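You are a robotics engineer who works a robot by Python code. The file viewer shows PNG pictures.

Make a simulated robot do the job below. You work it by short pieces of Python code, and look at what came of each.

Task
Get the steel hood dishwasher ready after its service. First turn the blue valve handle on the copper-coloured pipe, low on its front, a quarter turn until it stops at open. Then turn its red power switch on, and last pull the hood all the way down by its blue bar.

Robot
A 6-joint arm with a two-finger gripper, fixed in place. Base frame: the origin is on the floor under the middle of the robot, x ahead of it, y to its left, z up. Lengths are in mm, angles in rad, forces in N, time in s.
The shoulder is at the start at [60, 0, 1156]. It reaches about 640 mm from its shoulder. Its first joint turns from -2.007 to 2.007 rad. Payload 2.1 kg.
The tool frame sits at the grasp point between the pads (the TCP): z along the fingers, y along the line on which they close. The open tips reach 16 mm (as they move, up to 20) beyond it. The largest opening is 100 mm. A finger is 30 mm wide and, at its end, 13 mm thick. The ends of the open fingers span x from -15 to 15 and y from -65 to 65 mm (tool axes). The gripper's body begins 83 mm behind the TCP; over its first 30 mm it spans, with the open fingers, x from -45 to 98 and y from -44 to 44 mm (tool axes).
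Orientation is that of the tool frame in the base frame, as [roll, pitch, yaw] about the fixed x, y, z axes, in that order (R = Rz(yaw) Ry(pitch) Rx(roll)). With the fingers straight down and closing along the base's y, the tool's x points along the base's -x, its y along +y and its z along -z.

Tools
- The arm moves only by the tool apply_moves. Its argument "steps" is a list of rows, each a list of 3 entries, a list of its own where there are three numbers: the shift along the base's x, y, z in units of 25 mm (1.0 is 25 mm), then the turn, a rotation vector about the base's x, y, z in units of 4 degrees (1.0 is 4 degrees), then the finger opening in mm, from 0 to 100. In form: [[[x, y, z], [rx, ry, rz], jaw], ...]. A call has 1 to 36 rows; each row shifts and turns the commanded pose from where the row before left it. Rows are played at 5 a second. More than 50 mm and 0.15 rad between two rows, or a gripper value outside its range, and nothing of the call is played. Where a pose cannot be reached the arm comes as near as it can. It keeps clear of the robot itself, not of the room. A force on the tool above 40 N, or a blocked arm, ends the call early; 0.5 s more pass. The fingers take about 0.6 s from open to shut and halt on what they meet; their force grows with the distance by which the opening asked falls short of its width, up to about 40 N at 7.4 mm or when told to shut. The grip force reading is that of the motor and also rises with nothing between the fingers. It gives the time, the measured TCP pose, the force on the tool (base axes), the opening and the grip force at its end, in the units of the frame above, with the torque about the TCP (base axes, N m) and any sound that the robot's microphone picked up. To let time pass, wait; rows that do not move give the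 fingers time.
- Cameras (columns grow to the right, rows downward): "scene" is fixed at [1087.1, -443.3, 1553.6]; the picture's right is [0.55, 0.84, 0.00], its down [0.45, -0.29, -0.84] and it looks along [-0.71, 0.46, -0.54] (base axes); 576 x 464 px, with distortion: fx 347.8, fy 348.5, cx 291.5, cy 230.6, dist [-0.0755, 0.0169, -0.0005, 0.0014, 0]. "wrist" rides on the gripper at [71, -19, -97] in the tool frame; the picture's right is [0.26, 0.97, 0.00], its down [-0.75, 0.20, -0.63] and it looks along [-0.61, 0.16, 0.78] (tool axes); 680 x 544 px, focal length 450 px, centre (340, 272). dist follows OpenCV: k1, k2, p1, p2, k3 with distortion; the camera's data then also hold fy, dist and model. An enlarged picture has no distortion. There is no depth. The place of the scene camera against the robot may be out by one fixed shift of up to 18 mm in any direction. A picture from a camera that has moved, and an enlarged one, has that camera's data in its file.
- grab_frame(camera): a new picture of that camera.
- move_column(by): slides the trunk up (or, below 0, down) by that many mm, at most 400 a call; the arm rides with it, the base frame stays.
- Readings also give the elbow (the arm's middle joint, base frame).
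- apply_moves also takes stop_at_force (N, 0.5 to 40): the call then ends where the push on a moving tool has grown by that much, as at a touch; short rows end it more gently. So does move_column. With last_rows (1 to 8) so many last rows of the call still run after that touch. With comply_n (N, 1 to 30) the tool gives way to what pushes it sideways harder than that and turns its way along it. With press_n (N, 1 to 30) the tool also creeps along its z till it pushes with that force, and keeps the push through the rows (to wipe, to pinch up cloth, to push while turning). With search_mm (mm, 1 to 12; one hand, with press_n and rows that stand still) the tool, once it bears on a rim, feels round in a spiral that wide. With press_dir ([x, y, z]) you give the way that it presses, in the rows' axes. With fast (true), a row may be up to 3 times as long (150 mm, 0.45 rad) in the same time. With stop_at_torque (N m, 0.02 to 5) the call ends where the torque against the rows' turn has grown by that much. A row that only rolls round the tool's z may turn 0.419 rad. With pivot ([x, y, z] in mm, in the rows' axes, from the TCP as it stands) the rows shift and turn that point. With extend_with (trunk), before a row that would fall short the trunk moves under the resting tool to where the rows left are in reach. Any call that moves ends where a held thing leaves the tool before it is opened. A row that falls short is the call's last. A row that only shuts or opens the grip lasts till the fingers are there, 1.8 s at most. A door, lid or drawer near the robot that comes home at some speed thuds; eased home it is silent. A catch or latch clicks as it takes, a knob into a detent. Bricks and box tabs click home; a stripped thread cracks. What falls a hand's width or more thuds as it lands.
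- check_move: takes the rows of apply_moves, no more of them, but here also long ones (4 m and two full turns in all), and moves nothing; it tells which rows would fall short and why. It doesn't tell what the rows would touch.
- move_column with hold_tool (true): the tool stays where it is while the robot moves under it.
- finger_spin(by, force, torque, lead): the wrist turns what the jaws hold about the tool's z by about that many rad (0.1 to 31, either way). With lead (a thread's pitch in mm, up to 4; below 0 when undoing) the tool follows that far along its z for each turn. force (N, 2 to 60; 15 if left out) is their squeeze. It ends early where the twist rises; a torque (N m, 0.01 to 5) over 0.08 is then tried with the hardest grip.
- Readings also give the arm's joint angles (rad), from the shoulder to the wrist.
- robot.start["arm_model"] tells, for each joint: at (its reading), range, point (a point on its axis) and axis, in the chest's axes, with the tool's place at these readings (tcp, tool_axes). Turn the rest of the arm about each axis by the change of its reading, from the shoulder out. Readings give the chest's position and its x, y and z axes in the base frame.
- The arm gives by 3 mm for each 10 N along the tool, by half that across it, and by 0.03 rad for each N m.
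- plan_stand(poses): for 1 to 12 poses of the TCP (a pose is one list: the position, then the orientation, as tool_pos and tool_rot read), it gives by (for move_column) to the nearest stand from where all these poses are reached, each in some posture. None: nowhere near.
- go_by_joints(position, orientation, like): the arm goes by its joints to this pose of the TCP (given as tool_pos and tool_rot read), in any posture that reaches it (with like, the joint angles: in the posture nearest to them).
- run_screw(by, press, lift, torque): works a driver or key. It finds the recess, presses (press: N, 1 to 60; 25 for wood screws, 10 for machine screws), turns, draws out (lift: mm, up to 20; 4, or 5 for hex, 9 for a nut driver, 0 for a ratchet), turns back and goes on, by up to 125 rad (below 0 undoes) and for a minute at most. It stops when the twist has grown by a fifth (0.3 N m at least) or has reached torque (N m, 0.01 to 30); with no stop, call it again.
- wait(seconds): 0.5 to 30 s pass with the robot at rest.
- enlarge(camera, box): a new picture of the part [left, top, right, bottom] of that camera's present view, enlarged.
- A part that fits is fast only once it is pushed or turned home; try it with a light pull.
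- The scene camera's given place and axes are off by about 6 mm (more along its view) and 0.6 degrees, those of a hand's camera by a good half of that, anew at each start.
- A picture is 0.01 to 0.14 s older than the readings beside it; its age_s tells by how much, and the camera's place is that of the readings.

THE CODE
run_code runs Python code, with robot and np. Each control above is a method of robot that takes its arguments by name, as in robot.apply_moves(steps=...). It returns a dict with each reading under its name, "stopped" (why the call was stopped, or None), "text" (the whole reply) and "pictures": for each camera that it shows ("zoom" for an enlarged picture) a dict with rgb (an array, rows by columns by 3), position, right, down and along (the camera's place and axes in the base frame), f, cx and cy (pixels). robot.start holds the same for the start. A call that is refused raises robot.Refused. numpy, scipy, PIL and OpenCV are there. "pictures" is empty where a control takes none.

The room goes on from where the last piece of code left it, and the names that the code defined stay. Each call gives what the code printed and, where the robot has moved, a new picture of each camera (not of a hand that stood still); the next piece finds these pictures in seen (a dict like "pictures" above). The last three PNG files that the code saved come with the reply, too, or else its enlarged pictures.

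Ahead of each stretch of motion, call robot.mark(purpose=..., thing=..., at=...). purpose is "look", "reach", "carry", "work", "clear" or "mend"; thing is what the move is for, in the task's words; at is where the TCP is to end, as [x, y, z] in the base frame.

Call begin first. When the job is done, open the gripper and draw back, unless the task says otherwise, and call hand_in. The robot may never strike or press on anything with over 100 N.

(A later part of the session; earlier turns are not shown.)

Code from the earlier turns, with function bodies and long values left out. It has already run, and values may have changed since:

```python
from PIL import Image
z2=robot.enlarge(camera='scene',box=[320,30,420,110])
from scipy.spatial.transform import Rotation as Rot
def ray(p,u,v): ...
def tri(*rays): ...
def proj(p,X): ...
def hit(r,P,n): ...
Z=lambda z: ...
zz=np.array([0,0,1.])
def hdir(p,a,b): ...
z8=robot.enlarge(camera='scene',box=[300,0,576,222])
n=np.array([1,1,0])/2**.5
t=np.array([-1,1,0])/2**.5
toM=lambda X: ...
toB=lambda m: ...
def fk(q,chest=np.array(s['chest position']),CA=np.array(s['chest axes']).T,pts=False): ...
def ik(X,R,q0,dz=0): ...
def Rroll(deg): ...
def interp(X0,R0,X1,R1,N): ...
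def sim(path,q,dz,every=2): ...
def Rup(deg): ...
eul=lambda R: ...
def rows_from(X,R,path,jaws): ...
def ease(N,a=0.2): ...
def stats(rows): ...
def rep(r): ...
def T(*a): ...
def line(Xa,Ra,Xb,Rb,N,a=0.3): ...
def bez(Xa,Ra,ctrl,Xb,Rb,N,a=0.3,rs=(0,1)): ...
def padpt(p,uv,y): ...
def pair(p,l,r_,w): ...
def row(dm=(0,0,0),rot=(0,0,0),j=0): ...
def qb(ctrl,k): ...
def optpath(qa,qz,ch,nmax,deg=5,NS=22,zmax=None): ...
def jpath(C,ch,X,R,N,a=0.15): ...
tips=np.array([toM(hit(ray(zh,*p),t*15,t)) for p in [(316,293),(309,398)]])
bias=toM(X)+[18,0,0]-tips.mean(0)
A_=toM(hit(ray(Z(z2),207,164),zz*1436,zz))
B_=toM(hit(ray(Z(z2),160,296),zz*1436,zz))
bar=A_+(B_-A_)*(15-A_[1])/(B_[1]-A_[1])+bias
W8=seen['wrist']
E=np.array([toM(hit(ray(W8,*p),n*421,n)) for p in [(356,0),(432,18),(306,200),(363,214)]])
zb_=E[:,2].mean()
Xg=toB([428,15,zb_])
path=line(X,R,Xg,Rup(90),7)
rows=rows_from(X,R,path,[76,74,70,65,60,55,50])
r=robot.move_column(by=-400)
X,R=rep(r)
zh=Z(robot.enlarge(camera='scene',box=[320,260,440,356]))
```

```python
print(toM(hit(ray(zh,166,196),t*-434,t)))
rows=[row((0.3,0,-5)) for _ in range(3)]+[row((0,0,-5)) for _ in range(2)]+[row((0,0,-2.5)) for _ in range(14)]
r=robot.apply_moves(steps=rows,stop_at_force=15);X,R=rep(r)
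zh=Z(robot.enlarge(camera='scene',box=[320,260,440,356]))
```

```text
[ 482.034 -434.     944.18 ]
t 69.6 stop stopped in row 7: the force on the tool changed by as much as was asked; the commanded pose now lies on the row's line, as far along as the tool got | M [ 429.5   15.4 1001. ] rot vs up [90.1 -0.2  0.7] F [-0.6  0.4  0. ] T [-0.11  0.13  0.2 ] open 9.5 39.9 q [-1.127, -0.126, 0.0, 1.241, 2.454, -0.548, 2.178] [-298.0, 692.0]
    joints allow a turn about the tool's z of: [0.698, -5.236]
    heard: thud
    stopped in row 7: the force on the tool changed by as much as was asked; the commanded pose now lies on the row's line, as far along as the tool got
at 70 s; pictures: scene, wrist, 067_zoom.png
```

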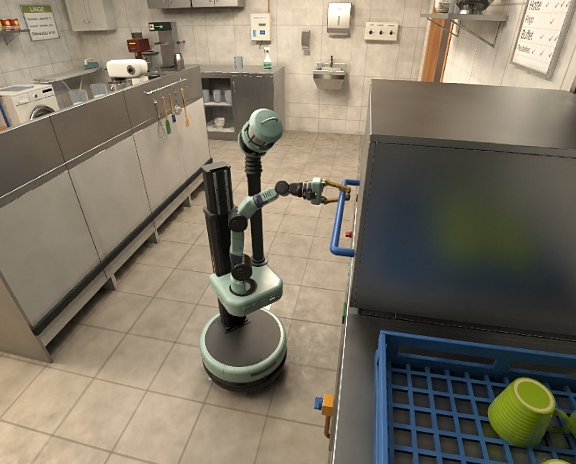

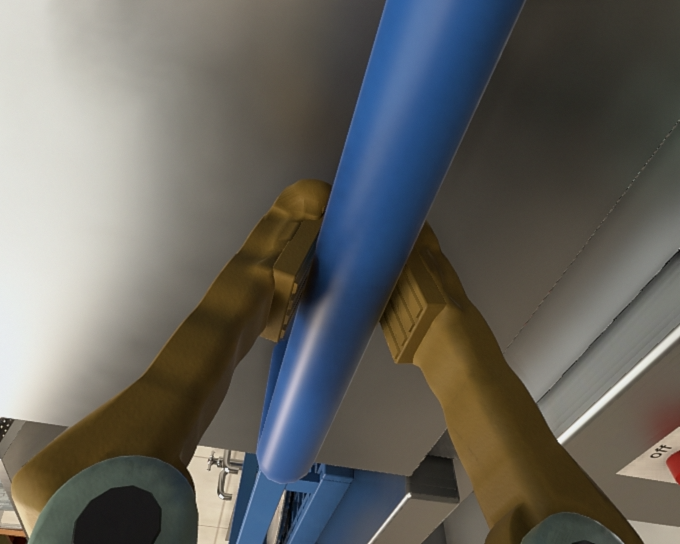

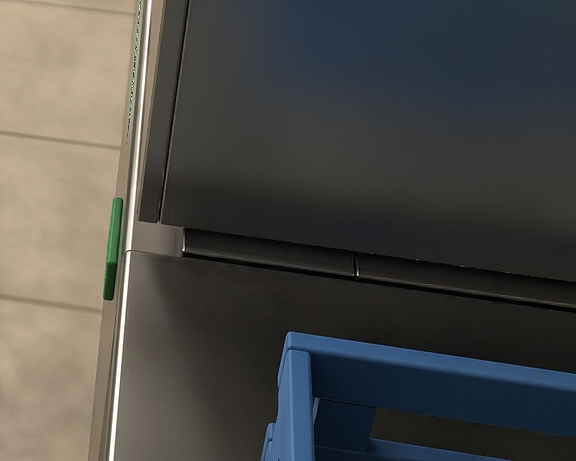

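```python
print(toM(hit(ray(zh,162,224),t*-434,t)),toM(hit(ray(zh,162,224),zz*909,zz)))
# hood corner seen at both ends of its travel gives its true place
o,d1=ray(Z(z8),150,311);_,d2=ray(zh,162,224)
print(T((o-zz*420,d1),(o,d2)))
zi=Z(robot.enlarge(camera='wrist',box=[380,280,680,520]))
zj=Z(robot.enlarge(camera='scene',box=[340,290,400,338]))
zk=Z(robot.enlarge(camera='scene',box=[476,295,576,375]))
```

```text
[ 481.916 -434.     923.725] [ 482.539 -418.848  909.   ]
(array([ 482. , -430.1,  919.9]), array([0., 0.]))
at 70 s; pictures: 069_zoom.png, 070_zoom.png, 071_zoom.png
```

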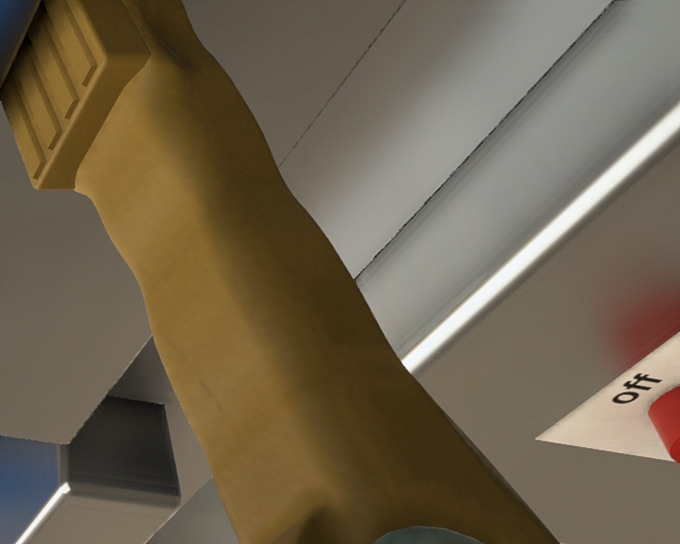

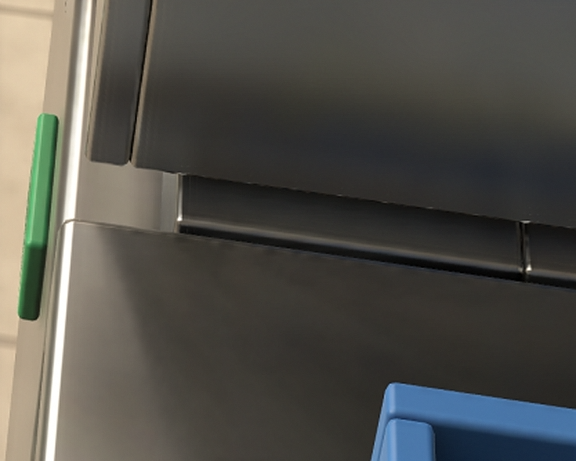

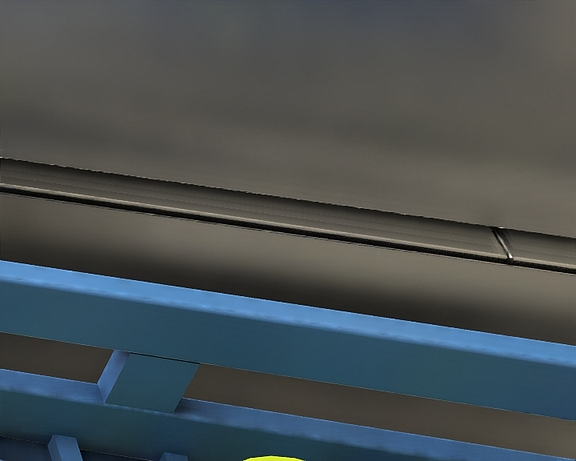

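```python
import glob,os
print([f for f in sorted(glob.glob('**/*.png',recursive=True))][-22:])
try:
    i1=np.array(Image.open(glob.glob('**/064_zoom.png',recursive=True)[0]).convert('RGB'));i2=zh['rgb']
    Image.fromarray(np.hstack([i1[0:140,118:150],i2[0:140,118:150]])).resize((640,700),Image.BICUBIC).save('cmp.png')
except Exception as e: print(e)
W9=seen['wrist']
print('hood corner',[toM(hit(ray(zi,70,443),n*nn,n)).round(1) for nn in (476,480)])
print('table corner',[toM(hit(ray(zi,67,486),n*nn,n)).round(1) for nn in (468,472)])
zl=Z(robot.enlarge(camera='scene',box=[325,252,375,292]))
Image.fromarray(zl['rgb']).save('zl.png')
```

```text
['pics/058_zoom.png', 'pics/059_scene.png', 'pics/059_wrist.png', 'pics/061_zoom.png', 'pics/062_scene.png', 'pics/062_wrist.png', 'pics/064_zoom.png', 'pics/065_scene.png', 'pics/065_wrist.png', 'pics/067_zoom.png', 'pics/068_scene.png', 'pics/068_wrist.png', 'pics/069_zoom.png', 'pics/070_zoom.png', 'pics/071_zoom.png', 'w2.png', 'w3.png', 'w6.png', 'w7.png', 'za.png', 'zb.png', 'zh.png']
hood corner [array([476. , 212.1, 900.3]), array([480. , 219.6, 897. ])]
table corner [array([468. , 221.4, 898.6]), array([472. , 229.5, 895.1])]
at 70 s; pictures: cmp.png, zl.png
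```

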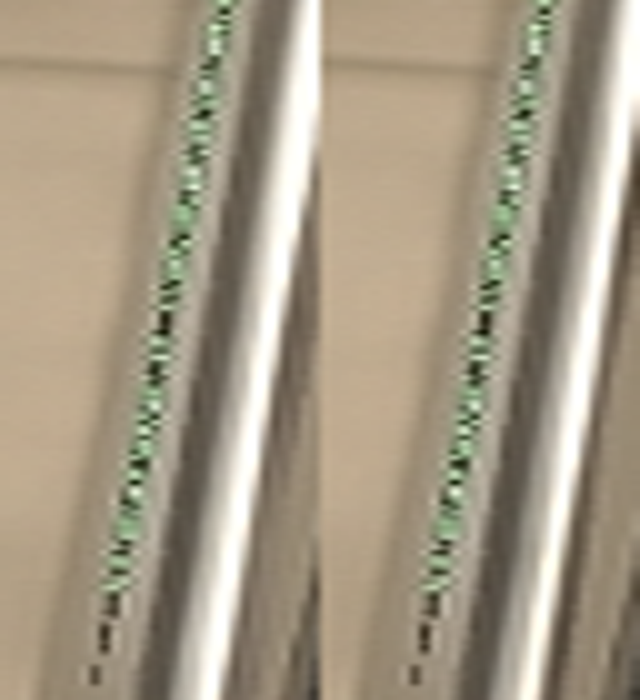

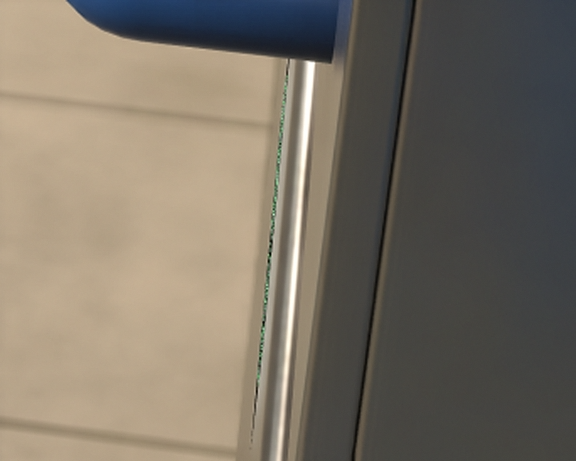

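```python
zprev=zh
r=robot.apply_moves(steps=[row((0,0,-1.2)) for _ in range(12)],stop_at_force=27);X,R=rep(r)
zh=Z(robot.enlarge(camera='scene',box=[320,260,440,356]))
```

```text
t 71.5 stop stopped in row 7: the force on the tool changed by as much as was asked; the commanded pose now lies on the row's line, as far along as the tool got | M [ 429.7   15.5 1001. ] rot vs up [90.1 -0.2  0.8] F [-0.5 -2.1  0.5] T [ 0.03 -0.11 -0.17] open 9.5 39.5 q [-1.127, -0.126, 0.0, 1.243, 2.454, -0.543, 2.178] [-298.0, 692.0]
    joints allow a turn about the tool's z of: [0.698, -5.061]
    stopped in row 7: the force on the tool changed by as much as was asked; the commanded pose now lies on the row's line, as far along as the tool got
at 71 s; pictures: scene, wrist, 074_zoom.png
```

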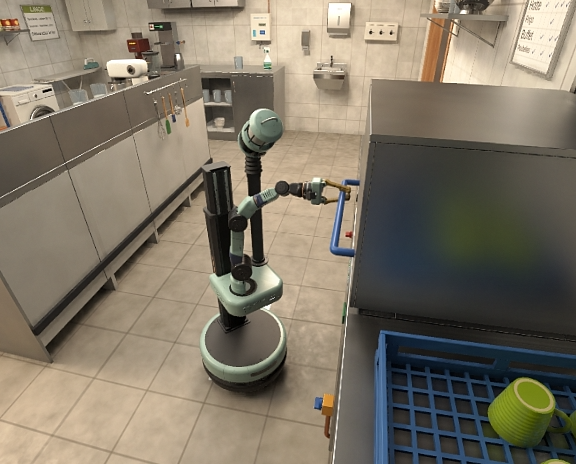

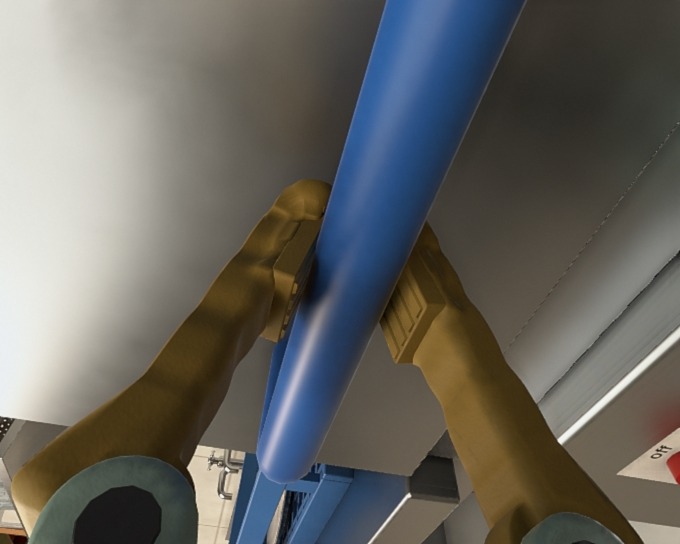

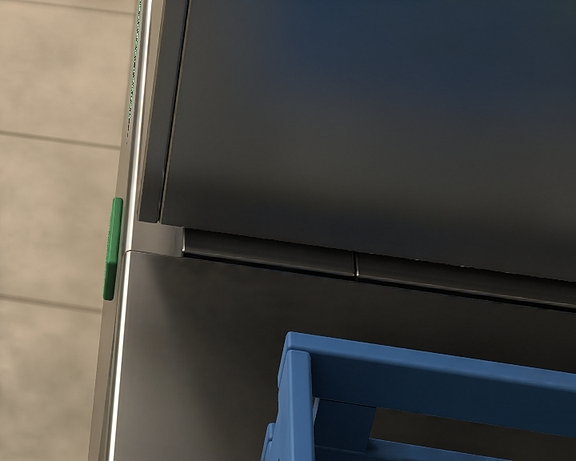

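```python
qc=np.array(r['joint angles']);DZ=-(791+r['trunk travel left (down, up)'][0])
Xe=toB([315,-55,1020]);Re=Rot.from_rotvec(zz*np.radians(-32)).as_matrix()@Rup(90)
path=bez(X,R,[toB([365,25,1005])],Xe,Re,11,rs=(0.3,1))
sim(path,qc,DZ)
rows=[row(j=80)]+rows_from(X,R,path,np.linspace(84,100,11));print(stats(rows))
ck=robot.check_move(steps=rows)['text'];print(ck)
if 'every row is in reach' in ck:
    robot.mark(purpose='clear',thing="hood's blue bar",at=Xe.round().tolist())
    r=robot.apply_moves(steps=rows);X,R=rep(r)
    robot.wait(seconds=1.5)
    robot.enlarge(camera='scene',box=[320,260,440,356]);robot.enlarge(camera='scene',box=[330,215,370,247]);robot.enlarge(camera='scene',box=[285,380,345,428])
```

```text
[ 420.   16. 1002.] [-1.13 -0.14  0.    1.26  2.45 -0.55  2.18] 0.0
[ 392.   13. 1004.] [-1.19 -0.25  0.    1.34  2.39 -0.6   2.22] 0.0
[ 361.   -2. 1009.] [-1.47 -0.26  0.    1.32  1.94 -0.99  2.52] 0.0
[ 333.  -29. 1015.] [-1.64 -0.23  0.    1.25  1.73 -1.31  2.57] 0.0
[ 317.  -52. 1019.] [-1.67 -0.21  0.    1.2   1.65 -1.45  2.55] 0.0
[ 315.  -55. 1020.] [-1.67 -0.21  0.    1.2   1.64 -1.46  2.55] 0.0
(np.float64(20.546939307037164), np.float64(0.10482363442575342))
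every row is in reach
t 75.8 stop None | M [ 313.1  -55.3 1019.5] rot vs up [ 87.6 -25.3 -24.8] F [-0.2 -0.1 -0.7] T [-0.04 -0.    0.  ] open 99.6 0.0 q [-1.719, -0.23, 0.0, 1.211, 1.607, -1.499, 2.557] [-298.0, 692.0]
    joints allow a turn about the tool's z of: [0.349, -5.411]
at 77 s; pictures: scene, wrist, 079_zoom.png, 080_zoom.png, 081_zoom.png
```

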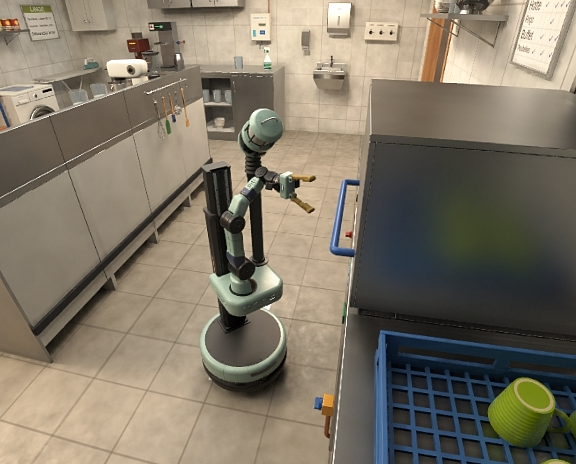

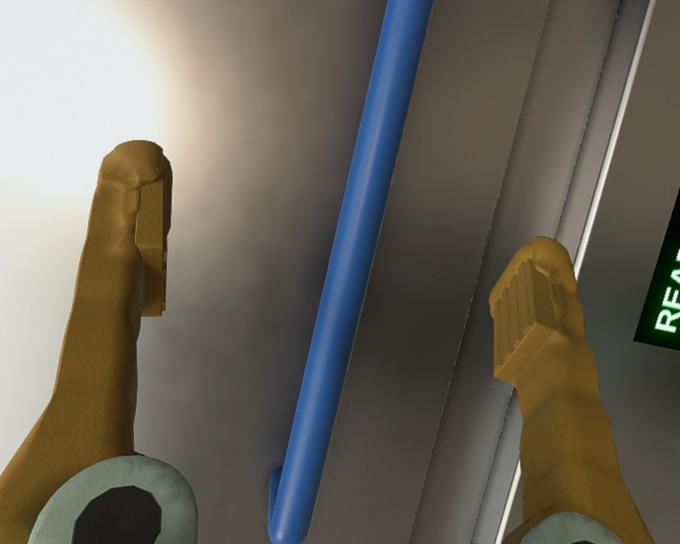

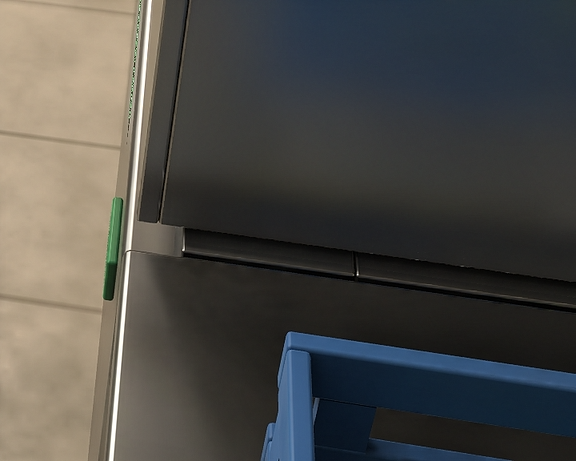

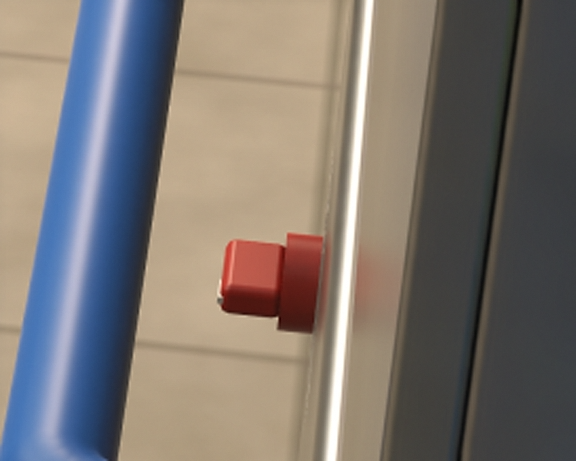

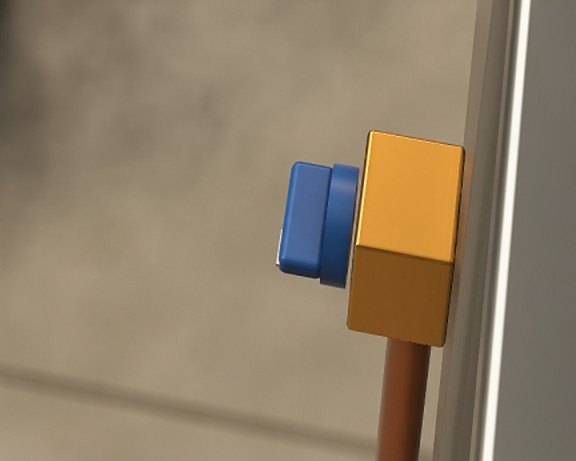

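Request:
hand_in()

```text
Handed in.
```

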